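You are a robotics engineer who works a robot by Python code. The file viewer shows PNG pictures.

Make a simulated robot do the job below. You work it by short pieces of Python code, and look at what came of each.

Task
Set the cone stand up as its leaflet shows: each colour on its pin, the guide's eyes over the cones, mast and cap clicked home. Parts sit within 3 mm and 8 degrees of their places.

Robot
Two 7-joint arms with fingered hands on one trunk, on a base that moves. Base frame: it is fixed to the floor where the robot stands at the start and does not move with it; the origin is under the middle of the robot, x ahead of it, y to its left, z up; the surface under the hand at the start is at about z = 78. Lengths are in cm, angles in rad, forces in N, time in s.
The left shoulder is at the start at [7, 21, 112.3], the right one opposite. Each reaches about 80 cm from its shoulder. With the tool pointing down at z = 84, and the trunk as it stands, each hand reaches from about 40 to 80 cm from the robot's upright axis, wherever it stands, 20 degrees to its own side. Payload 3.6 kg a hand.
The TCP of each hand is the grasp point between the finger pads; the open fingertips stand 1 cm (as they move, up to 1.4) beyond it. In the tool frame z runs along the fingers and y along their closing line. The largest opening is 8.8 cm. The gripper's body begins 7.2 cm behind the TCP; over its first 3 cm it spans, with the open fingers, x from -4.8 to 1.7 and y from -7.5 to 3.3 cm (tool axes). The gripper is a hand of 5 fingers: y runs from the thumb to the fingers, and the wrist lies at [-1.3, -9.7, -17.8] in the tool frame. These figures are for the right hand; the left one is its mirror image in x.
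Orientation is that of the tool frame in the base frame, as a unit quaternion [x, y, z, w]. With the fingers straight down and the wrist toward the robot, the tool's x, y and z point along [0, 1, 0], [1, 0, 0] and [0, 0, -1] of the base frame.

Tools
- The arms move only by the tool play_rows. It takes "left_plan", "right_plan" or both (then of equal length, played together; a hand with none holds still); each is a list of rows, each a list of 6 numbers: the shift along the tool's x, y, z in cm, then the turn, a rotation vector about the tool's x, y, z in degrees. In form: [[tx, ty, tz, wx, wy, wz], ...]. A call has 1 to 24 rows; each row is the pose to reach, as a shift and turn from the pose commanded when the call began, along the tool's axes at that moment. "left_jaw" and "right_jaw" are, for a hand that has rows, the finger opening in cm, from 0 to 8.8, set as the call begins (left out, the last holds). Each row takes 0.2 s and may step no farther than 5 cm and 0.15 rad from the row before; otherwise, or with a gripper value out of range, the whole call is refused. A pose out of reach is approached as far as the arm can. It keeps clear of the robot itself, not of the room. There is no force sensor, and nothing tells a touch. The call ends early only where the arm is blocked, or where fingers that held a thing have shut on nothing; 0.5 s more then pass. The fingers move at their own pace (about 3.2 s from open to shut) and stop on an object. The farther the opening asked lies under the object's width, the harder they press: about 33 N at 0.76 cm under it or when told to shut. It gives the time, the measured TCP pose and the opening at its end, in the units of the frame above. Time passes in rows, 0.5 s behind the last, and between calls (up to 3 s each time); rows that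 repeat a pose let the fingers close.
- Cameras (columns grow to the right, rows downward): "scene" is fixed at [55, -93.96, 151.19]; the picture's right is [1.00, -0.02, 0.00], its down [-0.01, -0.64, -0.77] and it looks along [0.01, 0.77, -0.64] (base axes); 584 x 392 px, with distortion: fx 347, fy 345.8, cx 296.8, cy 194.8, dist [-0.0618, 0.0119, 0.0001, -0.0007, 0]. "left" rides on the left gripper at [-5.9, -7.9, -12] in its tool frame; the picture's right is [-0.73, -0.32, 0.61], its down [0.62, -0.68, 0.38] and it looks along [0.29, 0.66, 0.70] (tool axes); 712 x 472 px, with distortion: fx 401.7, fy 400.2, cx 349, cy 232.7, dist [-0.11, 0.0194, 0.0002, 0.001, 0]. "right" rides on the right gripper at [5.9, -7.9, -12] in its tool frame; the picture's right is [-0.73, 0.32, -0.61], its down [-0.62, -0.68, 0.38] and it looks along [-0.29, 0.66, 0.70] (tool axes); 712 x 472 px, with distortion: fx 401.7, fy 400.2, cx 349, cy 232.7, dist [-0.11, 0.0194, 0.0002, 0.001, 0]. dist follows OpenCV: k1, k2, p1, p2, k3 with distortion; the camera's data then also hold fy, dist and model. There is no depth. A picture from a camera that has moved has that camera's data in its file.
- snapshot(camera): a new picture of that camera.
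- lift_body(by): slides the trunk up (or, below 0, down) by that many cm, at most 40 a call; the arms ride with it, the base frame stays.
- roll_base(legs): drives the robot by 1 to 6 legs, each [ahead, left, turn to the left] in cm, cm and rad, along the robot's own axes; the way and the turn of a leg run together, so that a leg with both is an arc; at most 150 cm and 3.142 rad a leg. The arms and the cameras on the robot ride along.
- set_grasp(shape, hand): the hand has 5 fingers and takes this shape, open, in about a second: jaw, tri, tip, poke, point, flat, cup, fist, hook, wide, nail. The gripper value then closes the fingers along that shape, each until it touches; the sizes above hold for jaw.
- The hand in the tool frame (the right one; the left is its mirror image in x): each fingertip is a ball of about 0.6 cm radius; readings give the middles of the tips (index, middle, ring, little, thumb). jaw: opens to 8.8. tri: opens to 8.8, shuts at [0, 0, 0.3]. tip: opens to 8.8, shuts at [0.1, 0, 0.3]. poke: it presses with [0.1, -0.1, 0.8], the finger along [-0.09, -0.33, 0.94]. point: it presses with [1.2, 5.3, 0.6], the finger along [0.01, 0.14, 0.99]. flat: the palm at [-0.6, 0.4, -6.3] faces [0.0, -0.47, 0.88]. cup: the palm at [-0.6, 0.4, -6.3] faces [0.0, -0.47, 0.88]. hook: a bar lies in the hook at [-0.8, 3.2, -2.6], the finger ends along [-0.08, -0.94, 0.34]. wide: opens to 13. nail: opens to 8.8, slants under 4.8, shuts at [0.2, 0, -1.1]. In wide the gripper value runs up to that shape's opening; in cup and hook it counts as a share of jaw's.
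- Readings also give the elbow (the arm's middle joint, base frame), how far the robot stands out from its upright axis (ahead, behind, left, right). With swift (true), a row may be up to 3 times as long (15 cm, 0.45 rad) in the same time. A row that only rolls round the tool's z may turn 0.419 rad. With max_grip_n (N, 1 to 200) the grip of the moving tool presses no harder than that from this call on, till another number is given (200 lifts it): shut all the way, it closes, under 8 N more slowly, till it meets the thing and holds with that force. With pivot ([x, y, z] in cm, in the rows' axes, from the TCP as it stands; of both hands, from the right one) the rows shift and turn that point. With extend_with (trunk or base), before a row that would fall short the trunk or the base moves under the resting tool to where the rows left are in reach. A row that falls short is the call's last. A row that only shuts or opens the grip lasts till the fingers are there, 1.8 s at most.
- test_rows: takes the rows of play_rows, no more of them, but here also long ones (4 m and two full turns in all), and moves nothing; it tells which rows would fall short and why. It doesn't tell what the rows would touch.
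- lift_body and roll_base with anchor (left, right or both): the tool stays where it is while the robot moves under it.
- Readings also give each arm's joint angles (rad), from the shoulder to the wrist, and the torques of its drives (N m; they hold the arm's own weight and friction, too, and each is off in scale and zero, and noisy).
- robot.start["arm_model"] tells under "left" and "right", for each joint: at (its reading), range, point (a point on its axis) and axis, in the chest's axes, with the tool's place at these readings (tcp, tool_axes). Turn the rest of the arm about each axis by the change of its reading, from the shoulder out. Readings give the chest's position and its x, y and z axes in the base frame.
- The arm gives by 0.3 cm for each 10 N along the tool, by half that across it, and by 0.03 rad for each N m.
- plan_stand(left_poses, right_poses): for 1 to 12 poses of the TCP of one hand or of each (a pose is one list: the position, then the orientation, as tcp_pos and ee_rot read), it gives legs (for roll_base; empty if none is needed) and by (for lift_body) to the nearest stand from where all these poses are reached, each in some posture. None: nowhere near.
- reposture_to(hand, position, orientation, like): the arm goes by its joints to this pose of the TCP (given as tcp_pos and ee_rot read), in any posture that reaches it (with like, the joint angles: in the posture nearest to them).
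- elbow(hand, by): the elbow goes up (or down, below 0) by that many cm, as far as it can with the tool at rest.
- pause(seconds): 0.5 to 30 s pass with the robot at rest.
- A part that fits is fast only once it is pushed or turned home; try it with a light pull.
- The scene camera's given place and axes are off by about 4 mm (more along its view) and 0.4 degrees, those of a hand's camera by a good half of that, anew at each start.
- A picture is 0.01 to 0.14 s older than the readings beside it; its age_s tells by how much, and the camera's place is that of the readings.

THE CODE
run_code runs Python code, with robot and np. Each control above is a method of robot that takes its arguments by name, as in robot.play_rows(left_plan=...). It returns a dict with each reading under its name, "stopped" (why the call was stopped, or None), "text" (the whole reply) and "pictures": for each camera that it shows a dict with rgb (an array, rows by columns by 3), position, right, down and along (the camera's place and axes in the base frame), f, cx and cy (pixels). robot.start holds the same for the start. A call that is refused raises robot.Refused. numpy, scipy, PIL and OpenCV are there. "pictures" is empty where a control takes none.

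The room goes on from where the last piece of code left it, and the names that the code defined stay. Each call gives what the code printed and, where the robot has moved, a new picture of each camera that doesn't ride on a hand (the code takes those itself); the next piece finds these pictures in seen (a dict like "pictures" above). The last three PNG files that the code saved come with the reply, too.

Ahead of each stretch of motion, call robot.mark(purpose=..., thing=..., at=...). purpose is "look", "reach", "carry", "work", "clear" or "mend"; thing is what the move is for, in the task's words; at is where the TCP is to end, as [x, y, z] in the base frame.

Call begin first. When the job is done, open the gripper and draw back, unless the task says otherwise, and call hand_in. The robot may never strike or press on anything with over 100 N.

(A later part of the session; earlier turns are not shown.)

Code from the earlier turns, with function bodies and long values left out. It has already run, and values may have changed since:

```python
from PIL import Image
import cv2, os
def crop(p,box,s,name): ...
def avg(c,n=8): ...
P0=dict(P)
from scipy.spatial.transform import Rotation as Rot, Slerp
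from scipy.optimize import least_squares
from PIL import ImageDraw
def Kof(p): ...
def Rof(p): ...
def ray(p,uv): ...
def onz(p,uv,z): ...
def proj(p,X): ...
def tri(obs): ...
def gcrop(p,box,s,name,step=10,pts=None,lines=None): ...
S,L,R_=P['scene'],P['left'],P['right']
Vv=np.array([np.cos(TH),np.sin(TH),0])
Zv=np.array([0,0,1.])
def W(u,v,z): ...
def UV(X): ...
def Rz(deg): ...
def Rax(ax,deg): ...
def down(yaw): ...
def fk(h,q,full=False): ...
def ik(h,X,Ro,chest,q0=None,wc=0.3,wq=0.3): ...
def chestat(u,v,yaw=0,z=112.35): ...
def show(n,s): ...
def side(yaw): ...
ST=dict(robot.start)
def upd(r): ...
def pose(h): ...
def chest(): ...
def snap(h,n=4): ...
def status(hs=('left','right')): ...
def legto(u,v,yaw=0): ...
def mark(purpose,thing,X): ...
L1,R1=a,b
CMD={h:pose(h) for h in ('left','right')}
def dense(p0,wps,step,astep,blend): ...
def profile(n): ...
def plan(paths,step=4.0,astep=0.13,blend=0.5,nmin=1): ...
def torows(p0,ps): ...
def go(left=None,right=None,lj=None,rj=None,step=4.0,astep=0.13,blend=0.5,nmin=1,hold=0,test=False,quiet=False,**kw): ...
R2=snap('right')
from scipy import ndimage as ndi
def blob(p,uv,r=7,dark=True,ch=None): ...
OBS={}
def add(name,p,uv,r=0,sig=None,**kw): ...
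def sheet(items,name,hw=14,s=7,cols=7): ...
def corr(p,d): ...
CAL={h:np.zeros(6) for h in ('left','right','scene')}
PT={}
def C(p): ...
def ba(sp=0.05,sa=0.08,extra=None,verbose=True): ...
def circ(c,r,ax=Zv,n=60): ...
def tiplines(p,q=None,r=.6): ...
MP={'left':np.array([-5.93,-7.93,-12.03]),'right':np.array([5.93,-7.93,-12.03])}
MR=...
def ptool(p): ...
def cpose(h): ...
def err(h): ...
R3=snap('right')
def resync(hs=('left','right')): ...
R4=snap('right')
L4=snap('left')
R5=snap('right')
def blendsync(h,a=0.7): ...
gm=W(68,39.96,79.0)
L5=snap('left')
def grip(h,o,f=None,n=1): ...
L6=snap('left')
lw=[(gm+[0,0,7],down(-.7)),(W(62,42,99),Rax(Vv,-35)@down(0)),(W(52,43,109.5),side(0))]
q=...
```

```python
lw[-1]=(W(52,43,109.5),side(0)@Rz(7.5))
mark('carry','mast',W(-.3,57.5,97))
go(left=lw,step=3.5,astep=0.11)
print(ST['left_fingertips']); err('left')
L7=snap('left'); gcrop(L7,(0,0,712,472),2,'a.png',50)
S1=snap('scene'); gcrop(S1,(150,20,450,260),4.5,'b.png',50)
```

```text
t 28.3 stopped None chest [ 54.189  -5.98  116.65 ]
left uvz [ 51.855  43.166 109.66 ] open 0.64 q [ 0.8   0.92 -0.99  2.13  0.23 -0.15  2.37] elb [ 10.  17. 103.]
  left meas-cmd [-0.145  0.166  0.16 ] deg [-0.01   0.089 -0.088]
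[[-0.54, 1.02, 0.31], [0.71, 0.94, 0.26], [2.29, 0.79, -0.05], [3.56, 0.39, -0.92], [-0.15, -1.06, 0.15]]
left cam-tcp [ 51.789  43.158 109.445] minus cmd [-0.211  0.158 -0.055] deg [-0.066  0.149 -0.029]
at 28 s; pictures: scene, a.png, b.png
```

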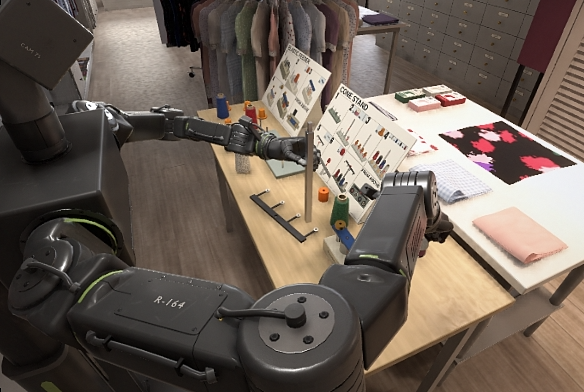

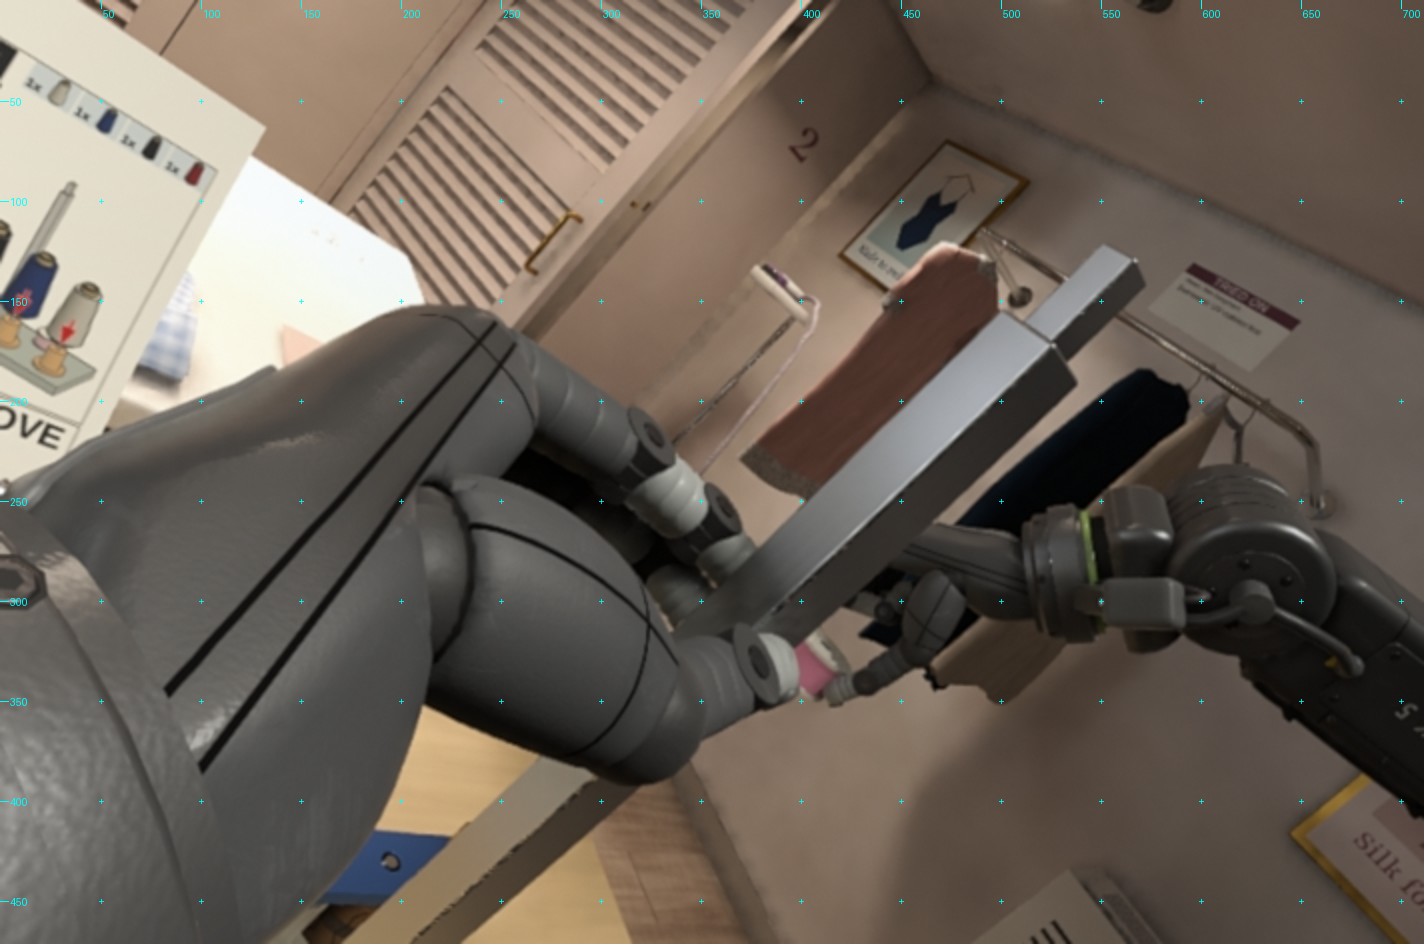

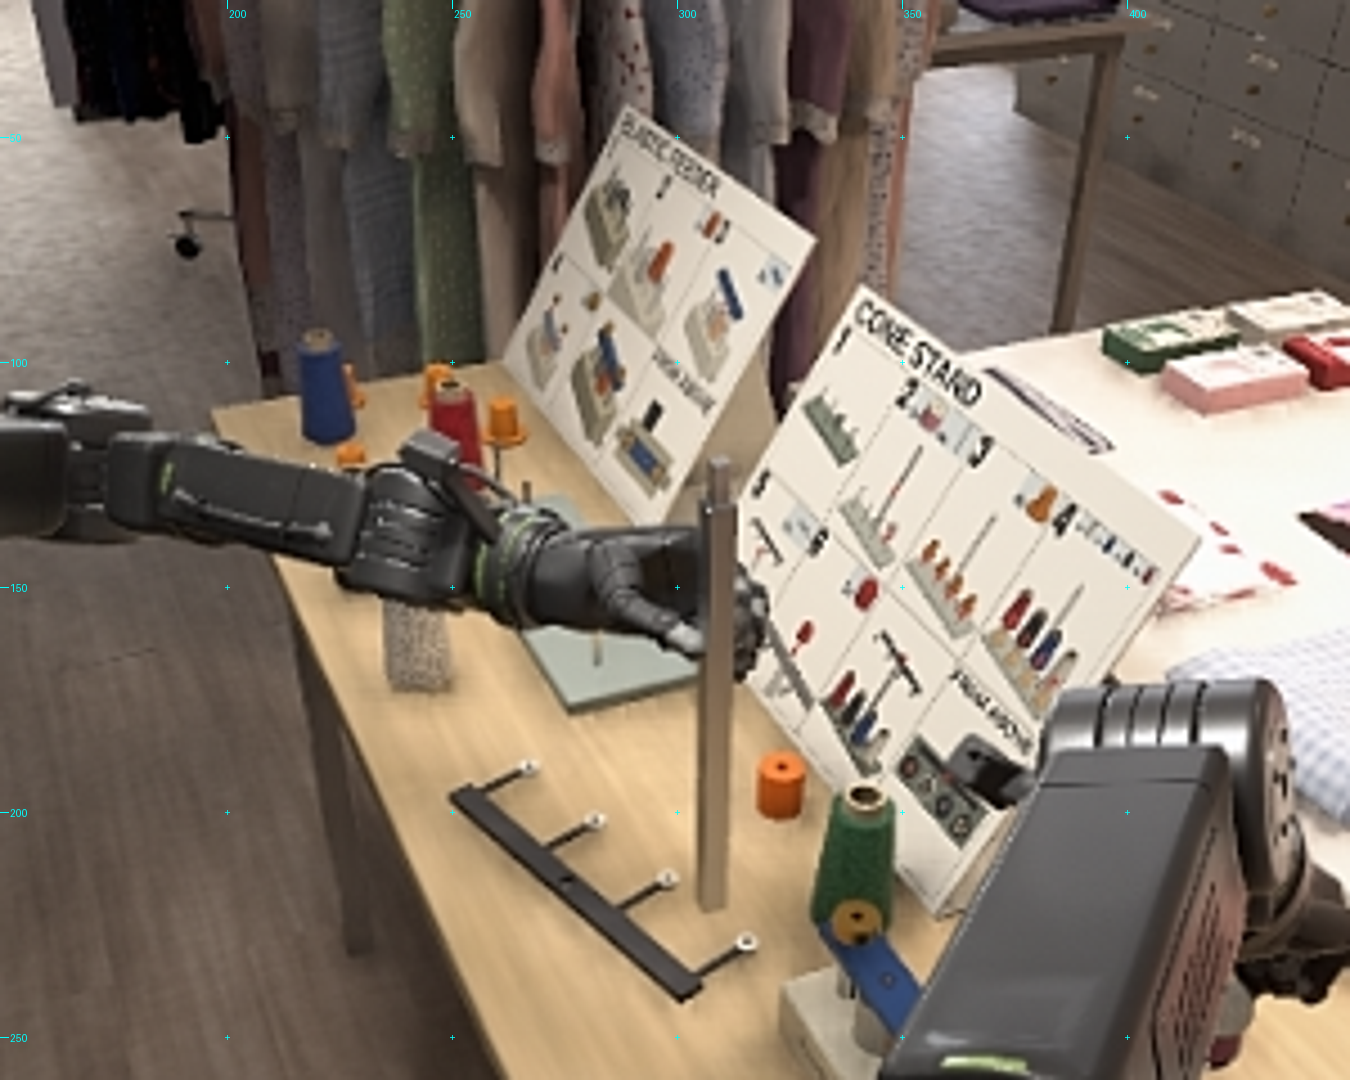

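```python
for p,uv in [(L1,(195,428)),(S,(243,70)),(S,(257,70)),(L,(250,450)),(L,(250,410)),(S,(205,40)),(S,(345,60))]:
    o,d=ray(C(p),uv); print(p['h'],uv,[np.round(UV(o+d*(u-UV(o)[0])/UV(d)[0])) for u in (-55,-80,-110,-140)])
```

```text
left (195, 428) [array([-55.,  55.,  77.]), array([-80.,  67.,  59.]), array([-110.,   82.,   38.]), array([-140.,   97.,   16.])]
scene (243, 70) [array([-55.,  58.,  92.]), array([-80.,  64.,  83.]), array([-110.,   72.,   72.]), array([-140.,   79.,   61.])]
scene (257, 70) [array([-55.,  65.,  91.]), array([-80.,  72.,  82.]), array([-110.,   81.,   71.]), array([-140.,   90.,   60.])]
left (250, 450) [array([-55.,  68.,  89.]), array([-80.,  93.,  60.]), array([-110.,  122.,   24.]), array([-140.,  152.,  -12.])]
left (250, 410) [array([-55.,  75.,  86.]), array([-80., 106.,  53.]), array([-110.,  143.,   13.]), array([-140.,  180.,  -26.])]
scene (205, 40) [array([-55.,  42., 108.]), array([-80.,  46., 101.]), array([-110.,   50.,   93.]), array([-140.,   55.,   85.])]
scene (345, 60) [array([-55., 114.,  90.]), array([-80., 129.,  81.]), array([-110.,  147.,   69.]), array([-140.,  165.,   58.])]
at 28 s; pictures: none, as the robot has not moved
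```

```python
mark('carry','spool and mast',W(7.67,57.57,81))
leg=legto(-8,2); print(leg)
r=upd(robot.roll_base(legs=[leg])); EPOCH=2
status(); resync()
L8=snap('left'); R6=snap('right')
gcrop(L8,(0,0,712,472),2,'a.png',50); gcrop(R6,(0,0,712,472),2,'b.png',50)
```

```text
[7.881486335403603, 62.20173566766227, 0.00316958583725635]
t 32.5 stopped None chest [ -7.853   2.038 116.7  ]
left uvz [-10.365  51.115 109.6  ] open 0.58 q [ 0.8   0.92 -0.99  2.13  0.23 -0.15  2.37] elb [-52.  25. 103.]
right uvz [ 13.571  62.986 102.93 ] open 2.75 q [ 1.95  0.84 -1.98  1.63 -1.69  0.87 -2.54] elb [ 34.  30. 124.]
at 32 s; pictures: scene, a.png, b.png
```

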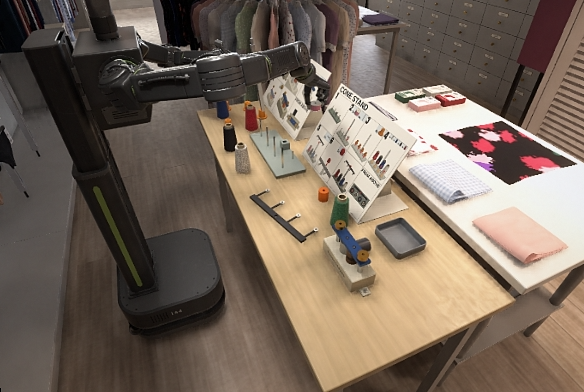

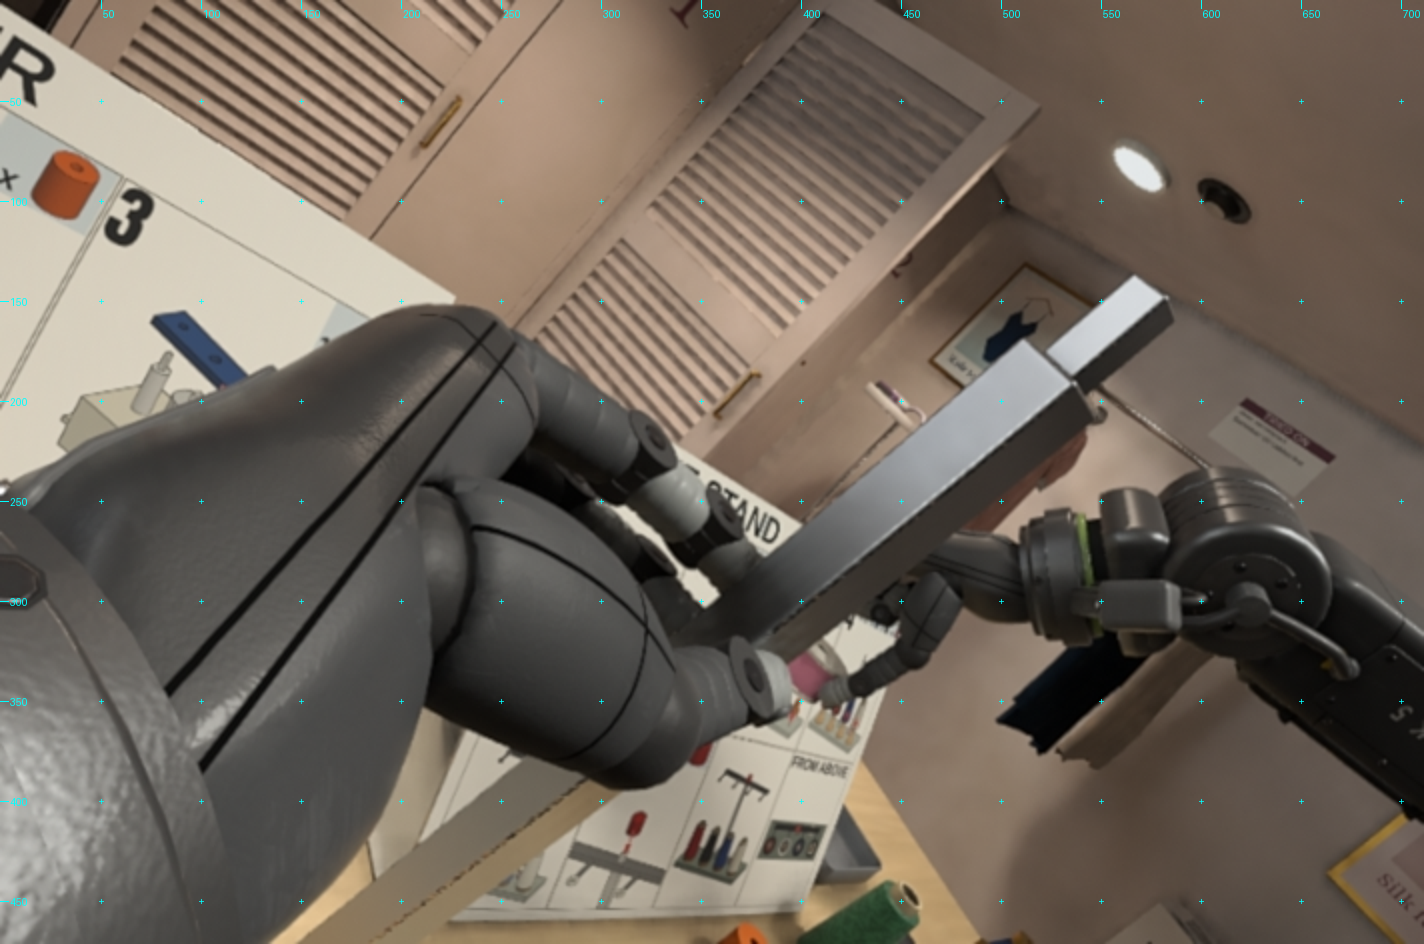

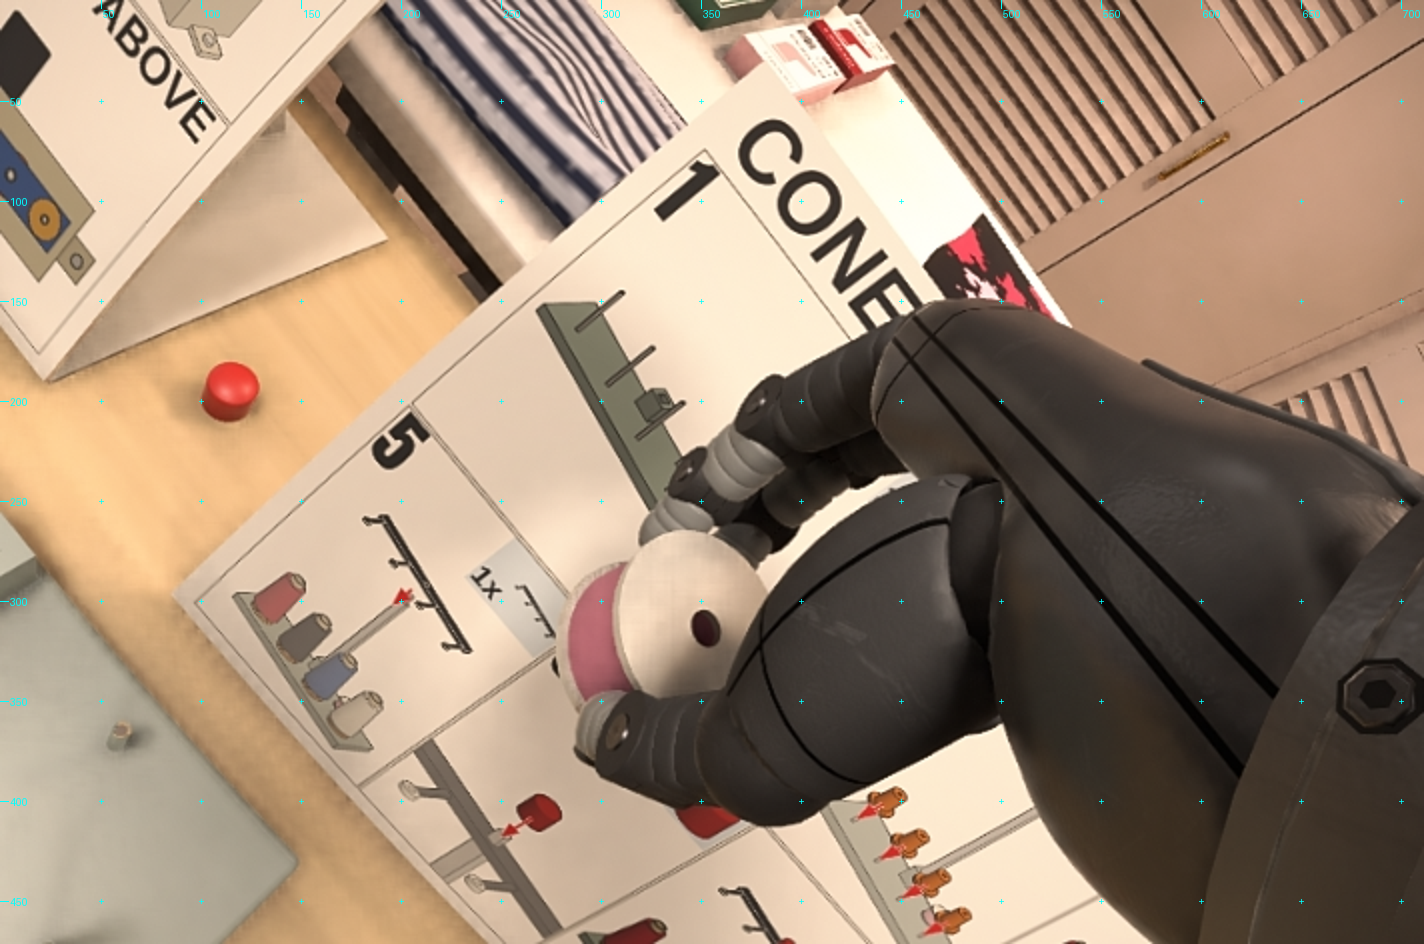

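```python
for p in (L6,L7,L8,R4,R5,R6): print(p['tips'].tolist())
def toolcam(h,rgb=None):
    p=dict(P0[h]); p['position']=MP[h].copy(); p['right'],p['down'],p['along']=MR[h].T
    q=corr(p,CAL[h]); q['rgb']=rgb; return q
ims=[gcrop(p,(480,110,600,230),4,None) for p in (L6,L7,L8)]+[gcrop(p,(300,260,420,380),4,None) for p in (L6,L7,L8)]+[gcrop(p,(140,352,260,472),4,None) for p in (L6,L7,L8)]
def tile(ims,cols,name):
    w=max(i.width for i in ims); h=max(i.height for i in ims); out=Image.new('RGB',(w*cols,h*((len(ims)+cols-1)//cols)))
    for i,im in enumerate(ims): out.paste(im,(w*(i%cols),h*(i//cols)))
    out.save(name)
tile(ims,3,'a.png')
```

```text
[[-0.56, 1.1, 0.38], [0.71, 0.94, 0.26], [2.29, 0.79, -0.05], [3.67, 0.6, -1.01], [-0.2, -0.98, 0.17]]
[[-0.54, 1.02, 0.31], [0.71, 0.94, 0.26], [2.29, 0.79, -0.05], [3.56, 0.39, -0.92], [-0.15, -1.06, 0.15]]
[[-0.5, 0.77, 0.29], [1.08, 0.85, 0.28], [2.29, 0.79, -0.05], [3.56, 0.39, -0.92], [0.16, -1.19, 0.23]]
[[0.66, 1.76, 0.28], [-0.67, 2.1, 0.3], [-2.13, -0.61, -5.19], [-2.99, -0.6, -5.79], [-0.04, -2.32, 0.15]]
[[0.66, 1.76, 0.28], [-0.74, 2.15, 0.31], [-2.11, -0.41, -5.54], [-3.07, -0.51, -6.02], [-0.01, -2.21, 0.25]]
[[0.66, 1.76, 0.28], [-0.77, 1.9, 0.26], [-2.11, -0.41, -5.54], [-3.07, -0.51, -6.02], [0.04, -2.3, 0.31]]
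at 32 s; pictures: a.png
```

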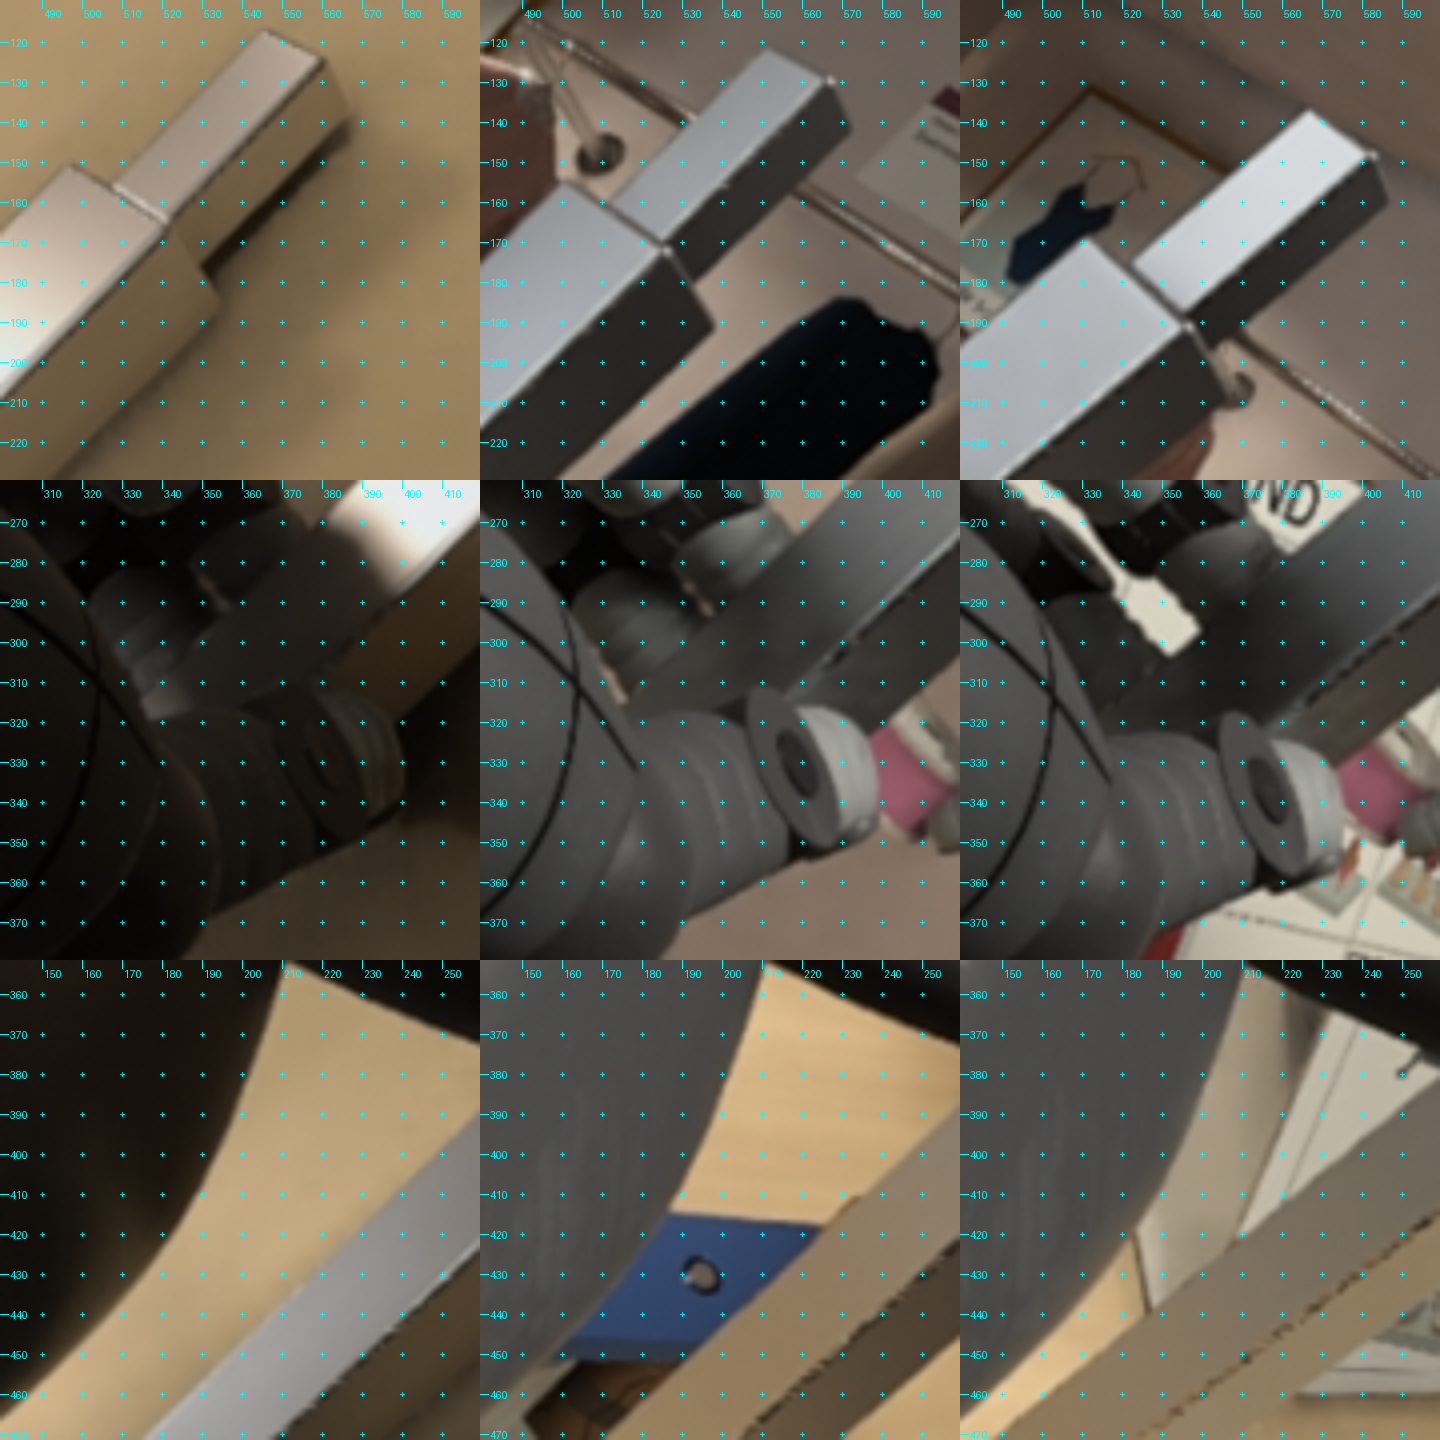

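```python
def edge_search(rgb,uv,nrm,rng=3.0,sm=0.7):
    g=ndi.gaussian_filter(rgb.astype(float),(sm,sm,0)); t=np.arange(-rng-.5,rng+.5001,.125)
    pts=uv[:,None,:]+t[None,:,None]*nrm[:,None,:]
    prof=np.stack([ndi.map_coordinates(g[...,c],[pts[...,1],pts[...,0]],order=3,mode='nearest') for c in range(3)],-1)
    d=np.linalg.norm(prof[:,8:]-prof[:,:-8],axis=2); tt=t[4:-4]
    k=(d*np.exp(-.5*(tt/(rng*1.2))**2)).argmax(1)
    for i in range(len(k)):
        while 0<k[i]<len(tt)-1 and max(d[i,k[i]-1],d[i,k[i]+1])>d[i,k[i]]: k[i]+= 1 if d[i,k[i]+1]>d[i,k[i]-1] else -1
    ok=(k>0)&(k<len(tt)-1)&(uv[:,0]>2)&(uv[:,0]<rgb.shape[1]-3)&(uv[:,1]>2)&(uv[:,1]<rgb.shape[0]-3)
    return uv+tt[k][:,None]*nrm,d[np.arange(len(k)),k]*ok
def fit_edges(model,x0,prior=None,rngs=(5,3,1.5),thr=4,fs=0.35,extra=None):
    """model(x)-> list of (cam, Nx3 polyline, maskfn or None)"""
    x=np.array(x0,float); x0=x.copy()
    for rng in rngs:
        E=[]
        for c,X,mk in model(x):
            uv=proj(c,X); tg=np.gradient(uv,axis=0); n=np.c_[-tg[:,1],tg[:,0]]; n/=np.linalg.norm(n,axis=1)[:,None]+1e-12
            e,w=edge_search(c['rgb'],uv,n,rng); ok=w>thr
            if mk is not None: ok&=mk(uv)
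            E.append((e,n,ok))
        def f(x):
            r=[(((proj(c,X)-e)*n).sum(1))[ok] for (c,X,_),(e,n,ok) in zip(model(x),E)]
            if prior is not None: r.append((x-x0)/np.array(prior)*fs)
            if extra is not None: r.append(extra(x)*fs)
            return np.concatenate(r)
        s=least_squares(f,x,loss='soft_l1',f_scale=fs); x=s.x
    sd=np.sqrt(np.diag(np.linalg.pinv(s.jac.T@s.jac)))*fs
    return x,E,np.median(np.abs(s.fun)),sd
def poly(*pp):
    ps=[np.array(p,np.float32).reshape(-1,1,2) for p in pp]
    return lambda uv:np.array([any(cv2.pointPolygonTest(p,(float(u),float(v)),False)>0 for p in ps) for u,v in uv])
def rect(*bs): return lambda uv:np.any([(uv[:,0]>b[0])&(uv[:,0]<b[2])&(uv[:,1]>b[1])&(uv[:,1]<b[3]) for b in bs],0)
def showfit(model,x,E,cam,box,s,name):
    ms=[(m,e) for m,e in zip(model(x),E) if m[0]['rgb'] is cam['rgb']]
    im=gcrop(cam,box,s,None,lines=[proj(c,X) for (c,X,_),_ in ms]); d=ImageDraw.Draw(im)
    for _,(e,n,ok) in ms:
        for u,v in e[ok]:
            a,b=(u-box[0]+.5)*s,(v-box[1]+.5)*s; d.ellipse([a-1.5,b-1.5,a+1.5,b+1.5],fill=(0,0,255))
    if name: im.save(name)
    return im
def arc(c,r,ax,campos,a0,a1,n=40):
    """angles in degrees, 0 = toward the camera"""
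    ax=ax/np.linalg.norm(ax); e1=campos-c; e1=e1-ax*(e1@ax); e1/=np.linalg.norm(e1); e2=np.cross(ax,e1)
    t=np.radians(np.linspace(a0,a1,n)); return c+r*(np.outer(np.cos(t),e1)+np.outer(np.sin(t),e2))
def unit(a): a=np.array(a,float); return a/np.linalg.norm(a)
ba(sp=0.07,sa=0.1,verbose=False); print(UV(PT['spool0']),UV(PT['sptop']))
# spool size from the free-standing views
c2,c3=C(R2),C(R3); sp=PT['spool0']
def mod(x):
    c=x[:3]; return [(c3,arc(c,x[3],Zv,c3['position'],0,360,120),poly([(290,250),(380,250),(380,295),(355,350),(290,360)])),(c3,arc(c,x[4],Zv,c3['position'],0,360),None),
      (c3,arc(c-x[5]*Zv,x[3],Zv,c3['position'],-70,50),None)]
x,E,m,sd=fit_edges(mod,np.r_[sp,1.9,.35,2.2],prior=[1,1,.001,1,1,1],rngs=(2,1.5)); print(x,m,sd)
showfit(mod,x,E,c3,(265,245,400,380),8,'a.png')
tile([gcrop(R6,(40,345,85,390),14,None),gcrop(R6,(92,172,137,217),14,None),gcrop(R_,(30,355,75,400),14,None),gcrop(R_,(0,290,45,335),14,None)],2,'b.png')
```

```text
cost 10.559577990835425 256 162
{'left': array([-0.129,  0.059, -0.073,  0.013,  0.031,  0.12 ]), 'right': array([-0.035,  0.034,  0.167,  0.031,  0.128, -0.045]), 'scene': array([ 0.113, -0.129, -0.189, -0.007,  0.385, -0.209])}
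[71.007 58.675 80.159] [ 7.685 57.553 82.726]
[ 80.781 -44.275  80.159   1.906   0.351   1.997] 0.08118236770562479 [0.003 0.002 0.001 0.002 0.002 0.007]
at 32 s; pictures: a.png, b.png
```

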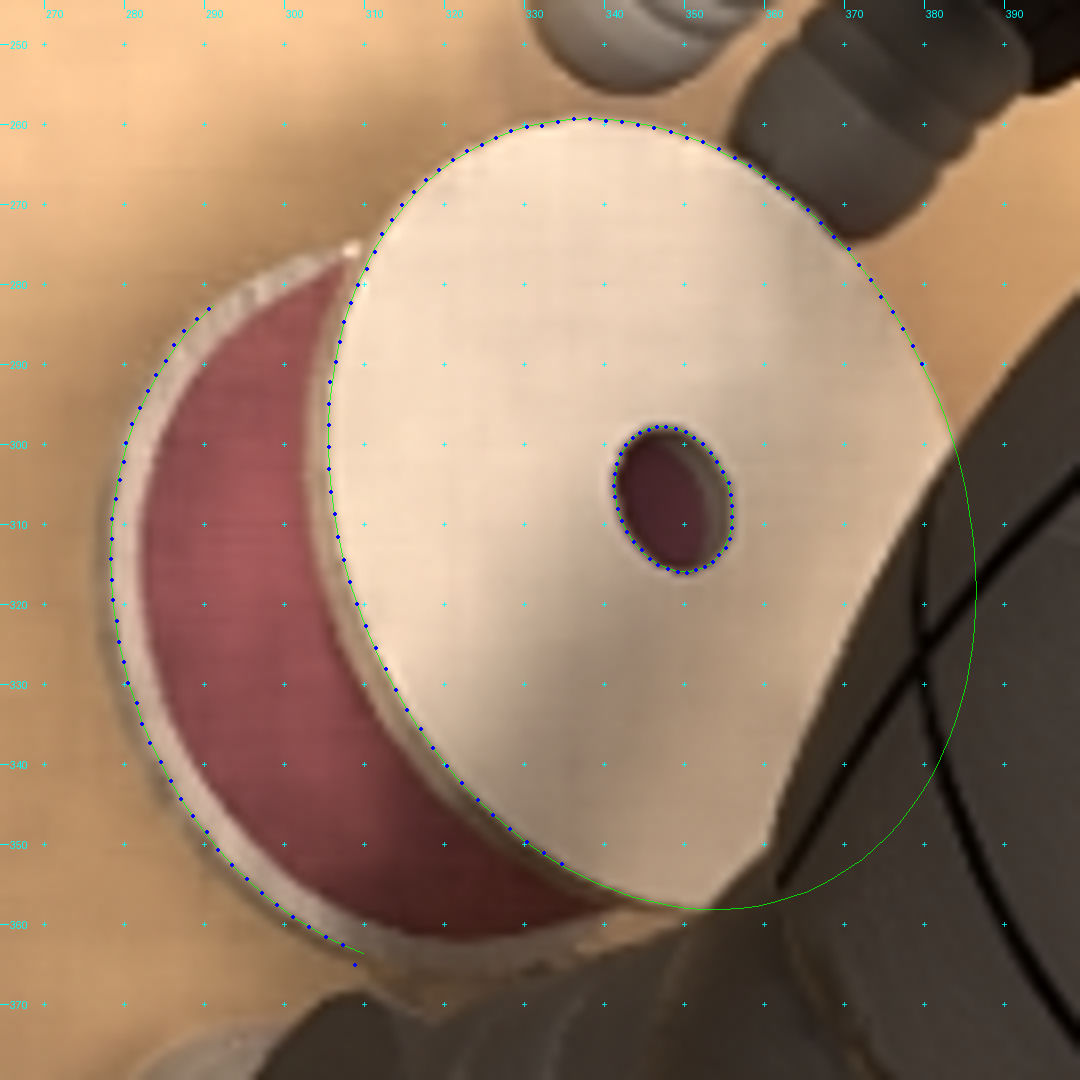

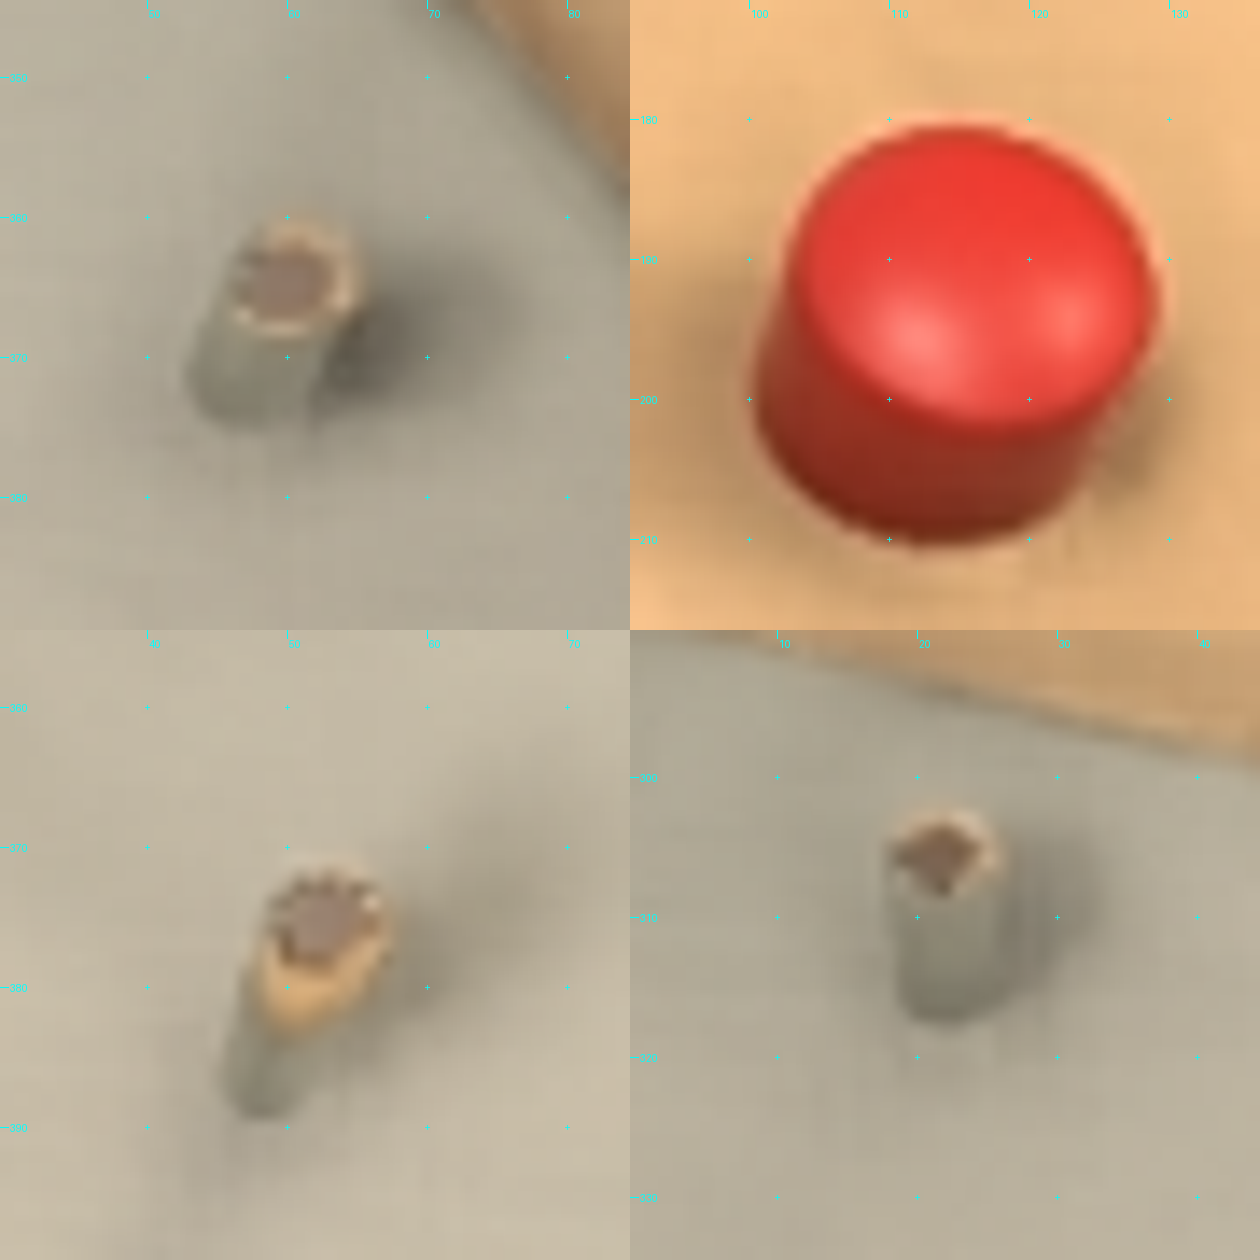

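```python
def fit_spool(p,x0,name=None):
    c=toolcam('right',p['rgb'])
    def mod(x):
        t=x[:3]; a=unit([x[3],x[4],-1]); return [(c,arc(t,1.903,a,c['position'],0,360,120),poly([(290,250),(380,250),(379,292),(350,343),(290,343)])),(c,arc(t,.35,a,c['position'],0,360),None),
          (c,arc(t-1.995*a,1.903,a,c['position'],-70,25),None)]
    x,E,m,sd=fit_edges(mod,x0,rngs=(2,1.5,1.)); print('spool',x,'res',m,sd)
    if name: showfit(mod,x,E,c,(265,245,400,380),8,name)
    return x
c=toolcam('right'); t0=onz(c,blob(R6,(352.5,314),13),-.62); print(t0)
xs=fit_spool(R6,np.r_[t0,0,0],'a.png')
x4=fit_spool(R4,np.r_[onz(c,blob(R4,(352.5,313),13),-.62),0,0])
add('sptop',R6,(60.2,364.6),sig=.4); add('spbot',R6,(57.2,371.2),sig=.8)
print(tri([(C(p),uv) for p,uv,_ in OBS['sptop'].values()]), UV(onz(C(R6),(60.2,364.6),82.7)))
```

```text
[-0.378 -0.218 -0.62 ]
spool [-0.357 -0.169 -0.595 -0.018 -0.008] res 0.13028615209463099 [0.008 0.012 0.017 0.003 0.003]
spool [-0.333 -0.17  -0.663 -0.02   0.012] res 0.11395687442047912 [0.006 0.009 0.014 0.003 0.003]
(array([56.265, 14.078, 82.74 ]), [array([0.4, 0. ]), array([-0.1, -0. ]), array([0.1, 0.7]), array([ 1. , -0.2]), array([ 0.3, -1.3])]) [ 7.777 57.423 82.7  ]
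at 32 s; pictures: a.png
```

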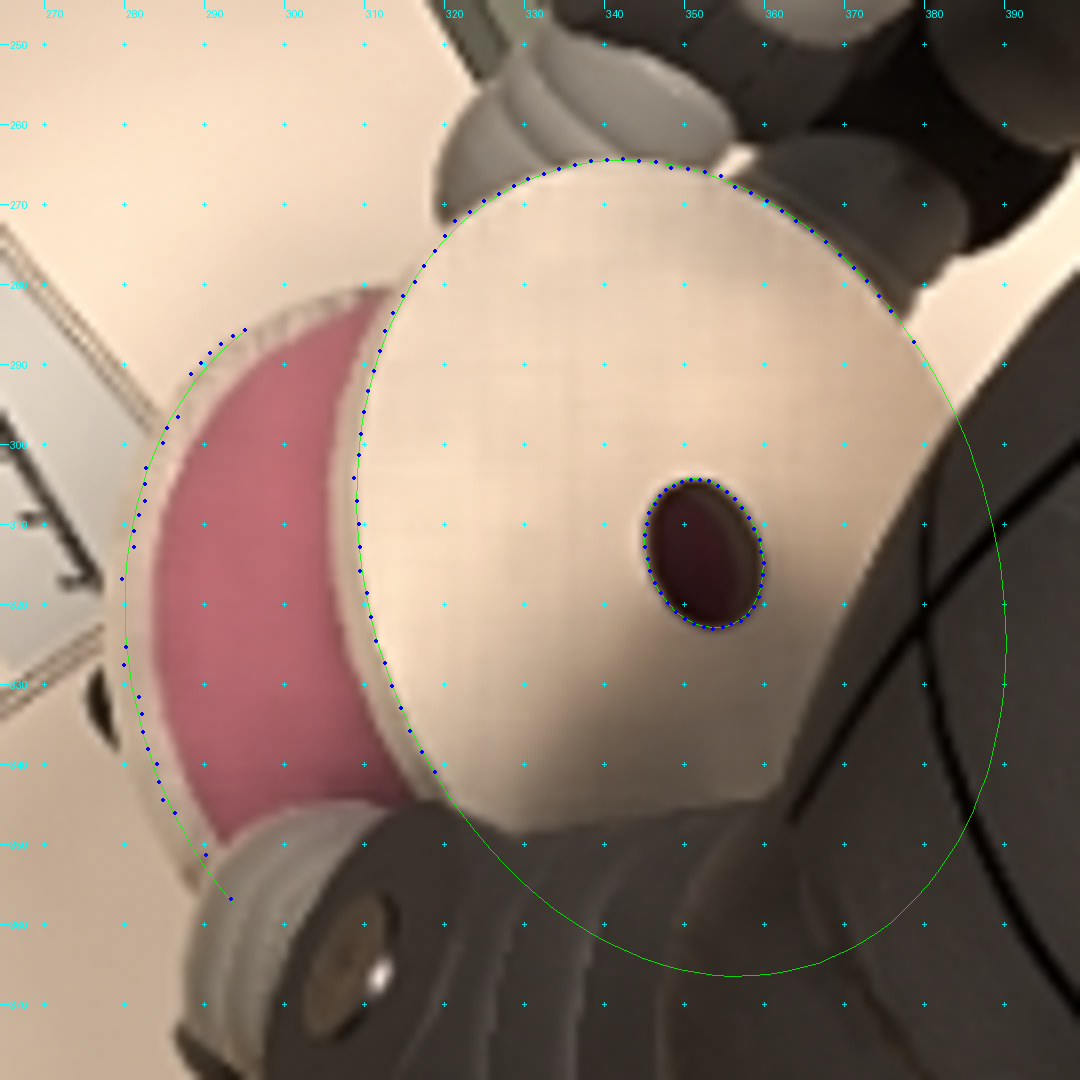

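```python
def align(R0,a_tool,up=Zv):
    a=R0@a_tool; w=np.cross(a,up); n=np.linalg.norm(w)
    return (Rot.from_rotvec(w/n*np.arctan2(n,a@up)).as_matrix() if n>1e-9 else np.eye(3))@R0
a=unit([xs[3],xs[4],-1]); bot=xs[:3]-2.15*a; Rs=align(down(15),a)
pin=PT['sptop'].copy()
mark('carry','spool',pin+[0,0,-1.6])
go(right=[(pin+[0,0,11]-Rs@bot,Rs),(pin+[0,0,4]-Rs@bot,Rs)])
err('right'); print(ST['left_fingertips'])
R7=snap('right'); L9=snap('left')
gcrop(R7,(0,0,712,472),2,'a.png',50,lines=[proj(C(R7),circ(pin,.3))]); gcrop(L9,(0,0,712,472),2,'b.png',50)
```

```text
t 34.4 stopped None chest [ -8.063   1.917 116.8  ]
right uvz [ 7.324 57.863 88.2  ] open 2.76 q [ 1.69  0.75 -2.07  1.82 -2.24  0.79 -1.97] elb [ 32.  33. 119.]
  right meas-cmd [ 0.015  0.241 -0.073] deg [-0.055  0.005 -0.036]
right cam-tcp [ 7.204 57.626 88.369] minus cmd [-0.104  0.004  0.095] deg [-0.04   0.028 -0.004]
[[-0.5, 0.77, 0.29], [1.05, 0.79, 0.2], [2.29, 0.79, -0.05], [3.56, 0.39, -0.92], [0.12, -1.2, 0.26]]
at 34 s; pictures: scene, a.png, b.png
```

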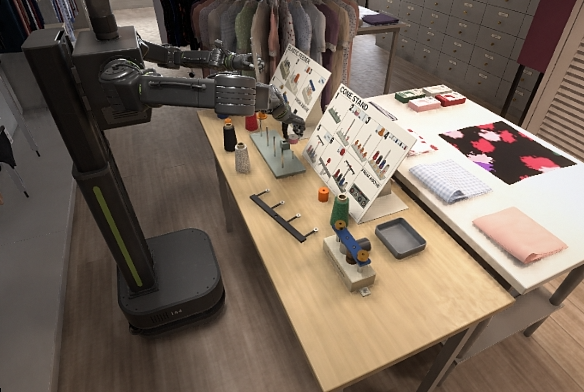

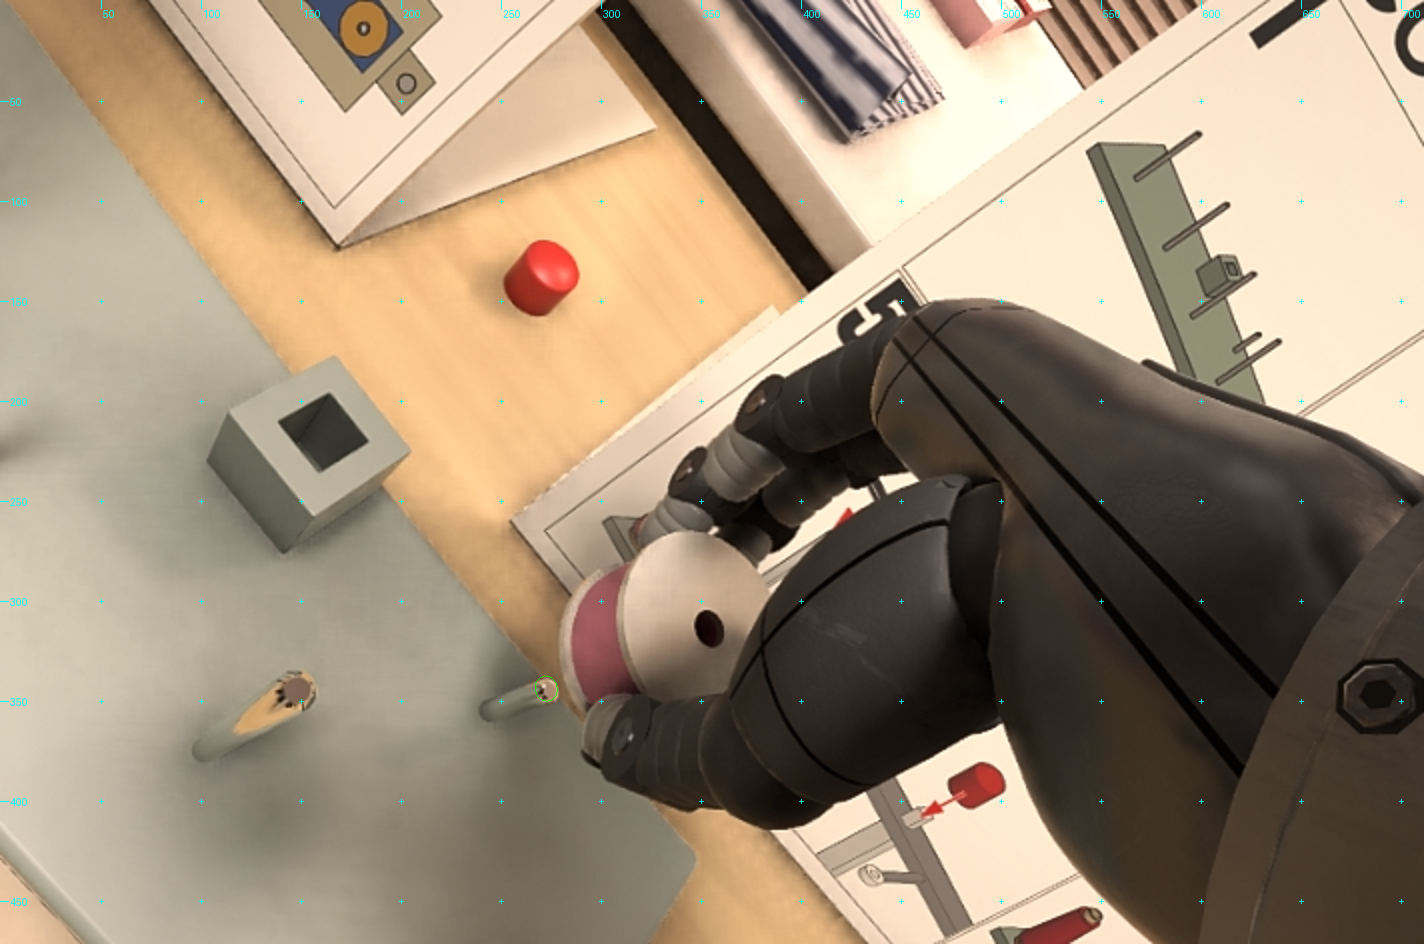

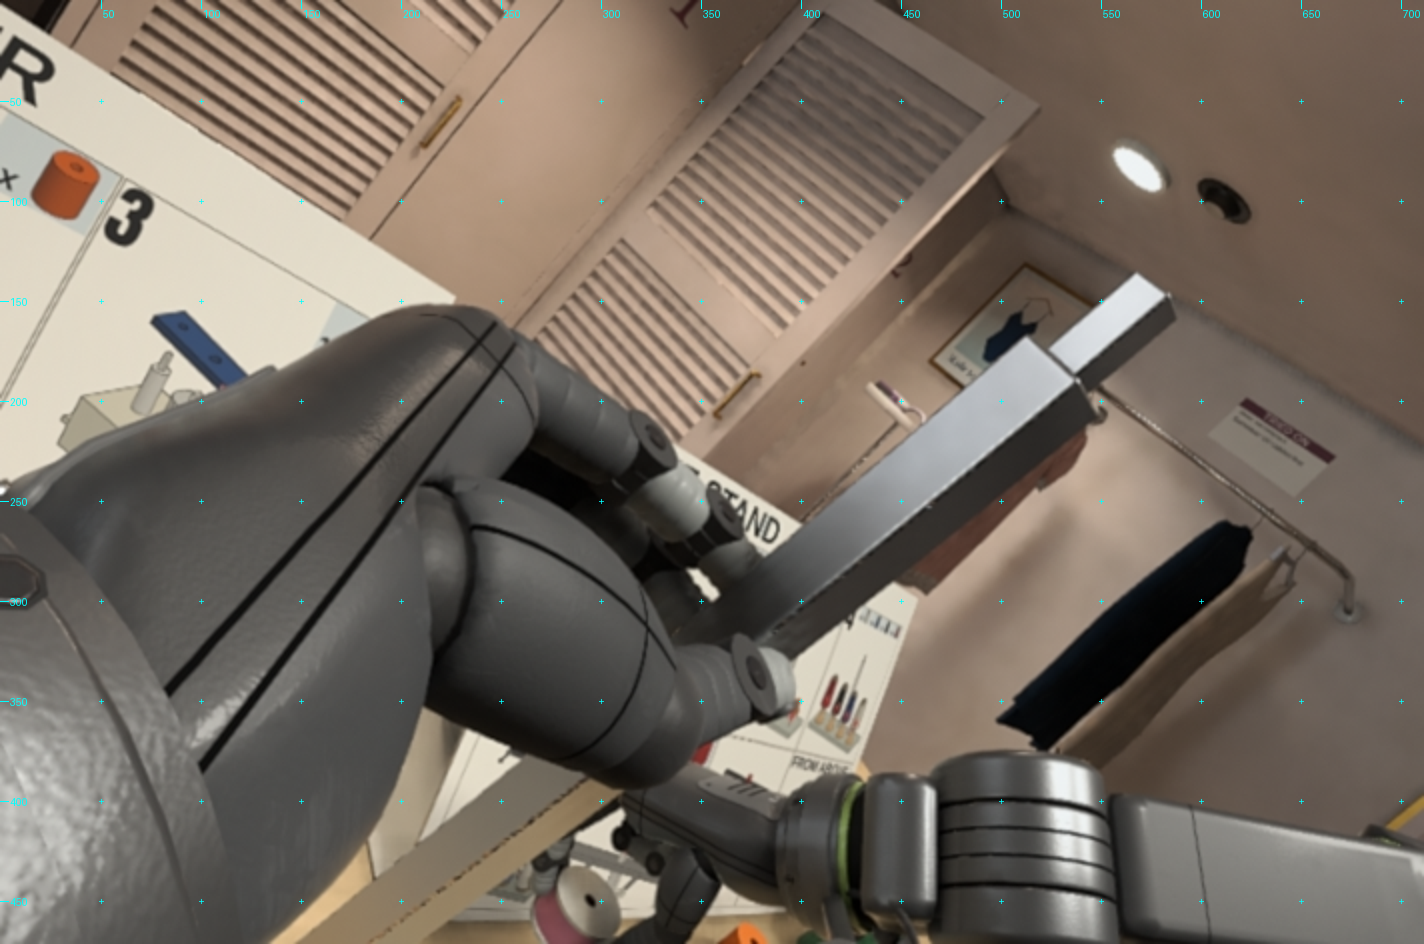

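```python
gcrop(R7,(95,170,215,285),10,'a.png')
tile([gcrop(R7,(230,325,290,370),11,None),gcrop(R7,(90,328,165,388),9,None),gcrop(R7,(245,112,300,165),11,None),gcrop(L9,(258,425,318,472),11,None)],2,'b.png')
tile([gcrop(L,(588,92,642,144),12,None),gcrop(L1,(358,226,404,272),14,None)],2,'c.png')
```

```text
at 34 s; pictures: a.png, b.png, c.png
```

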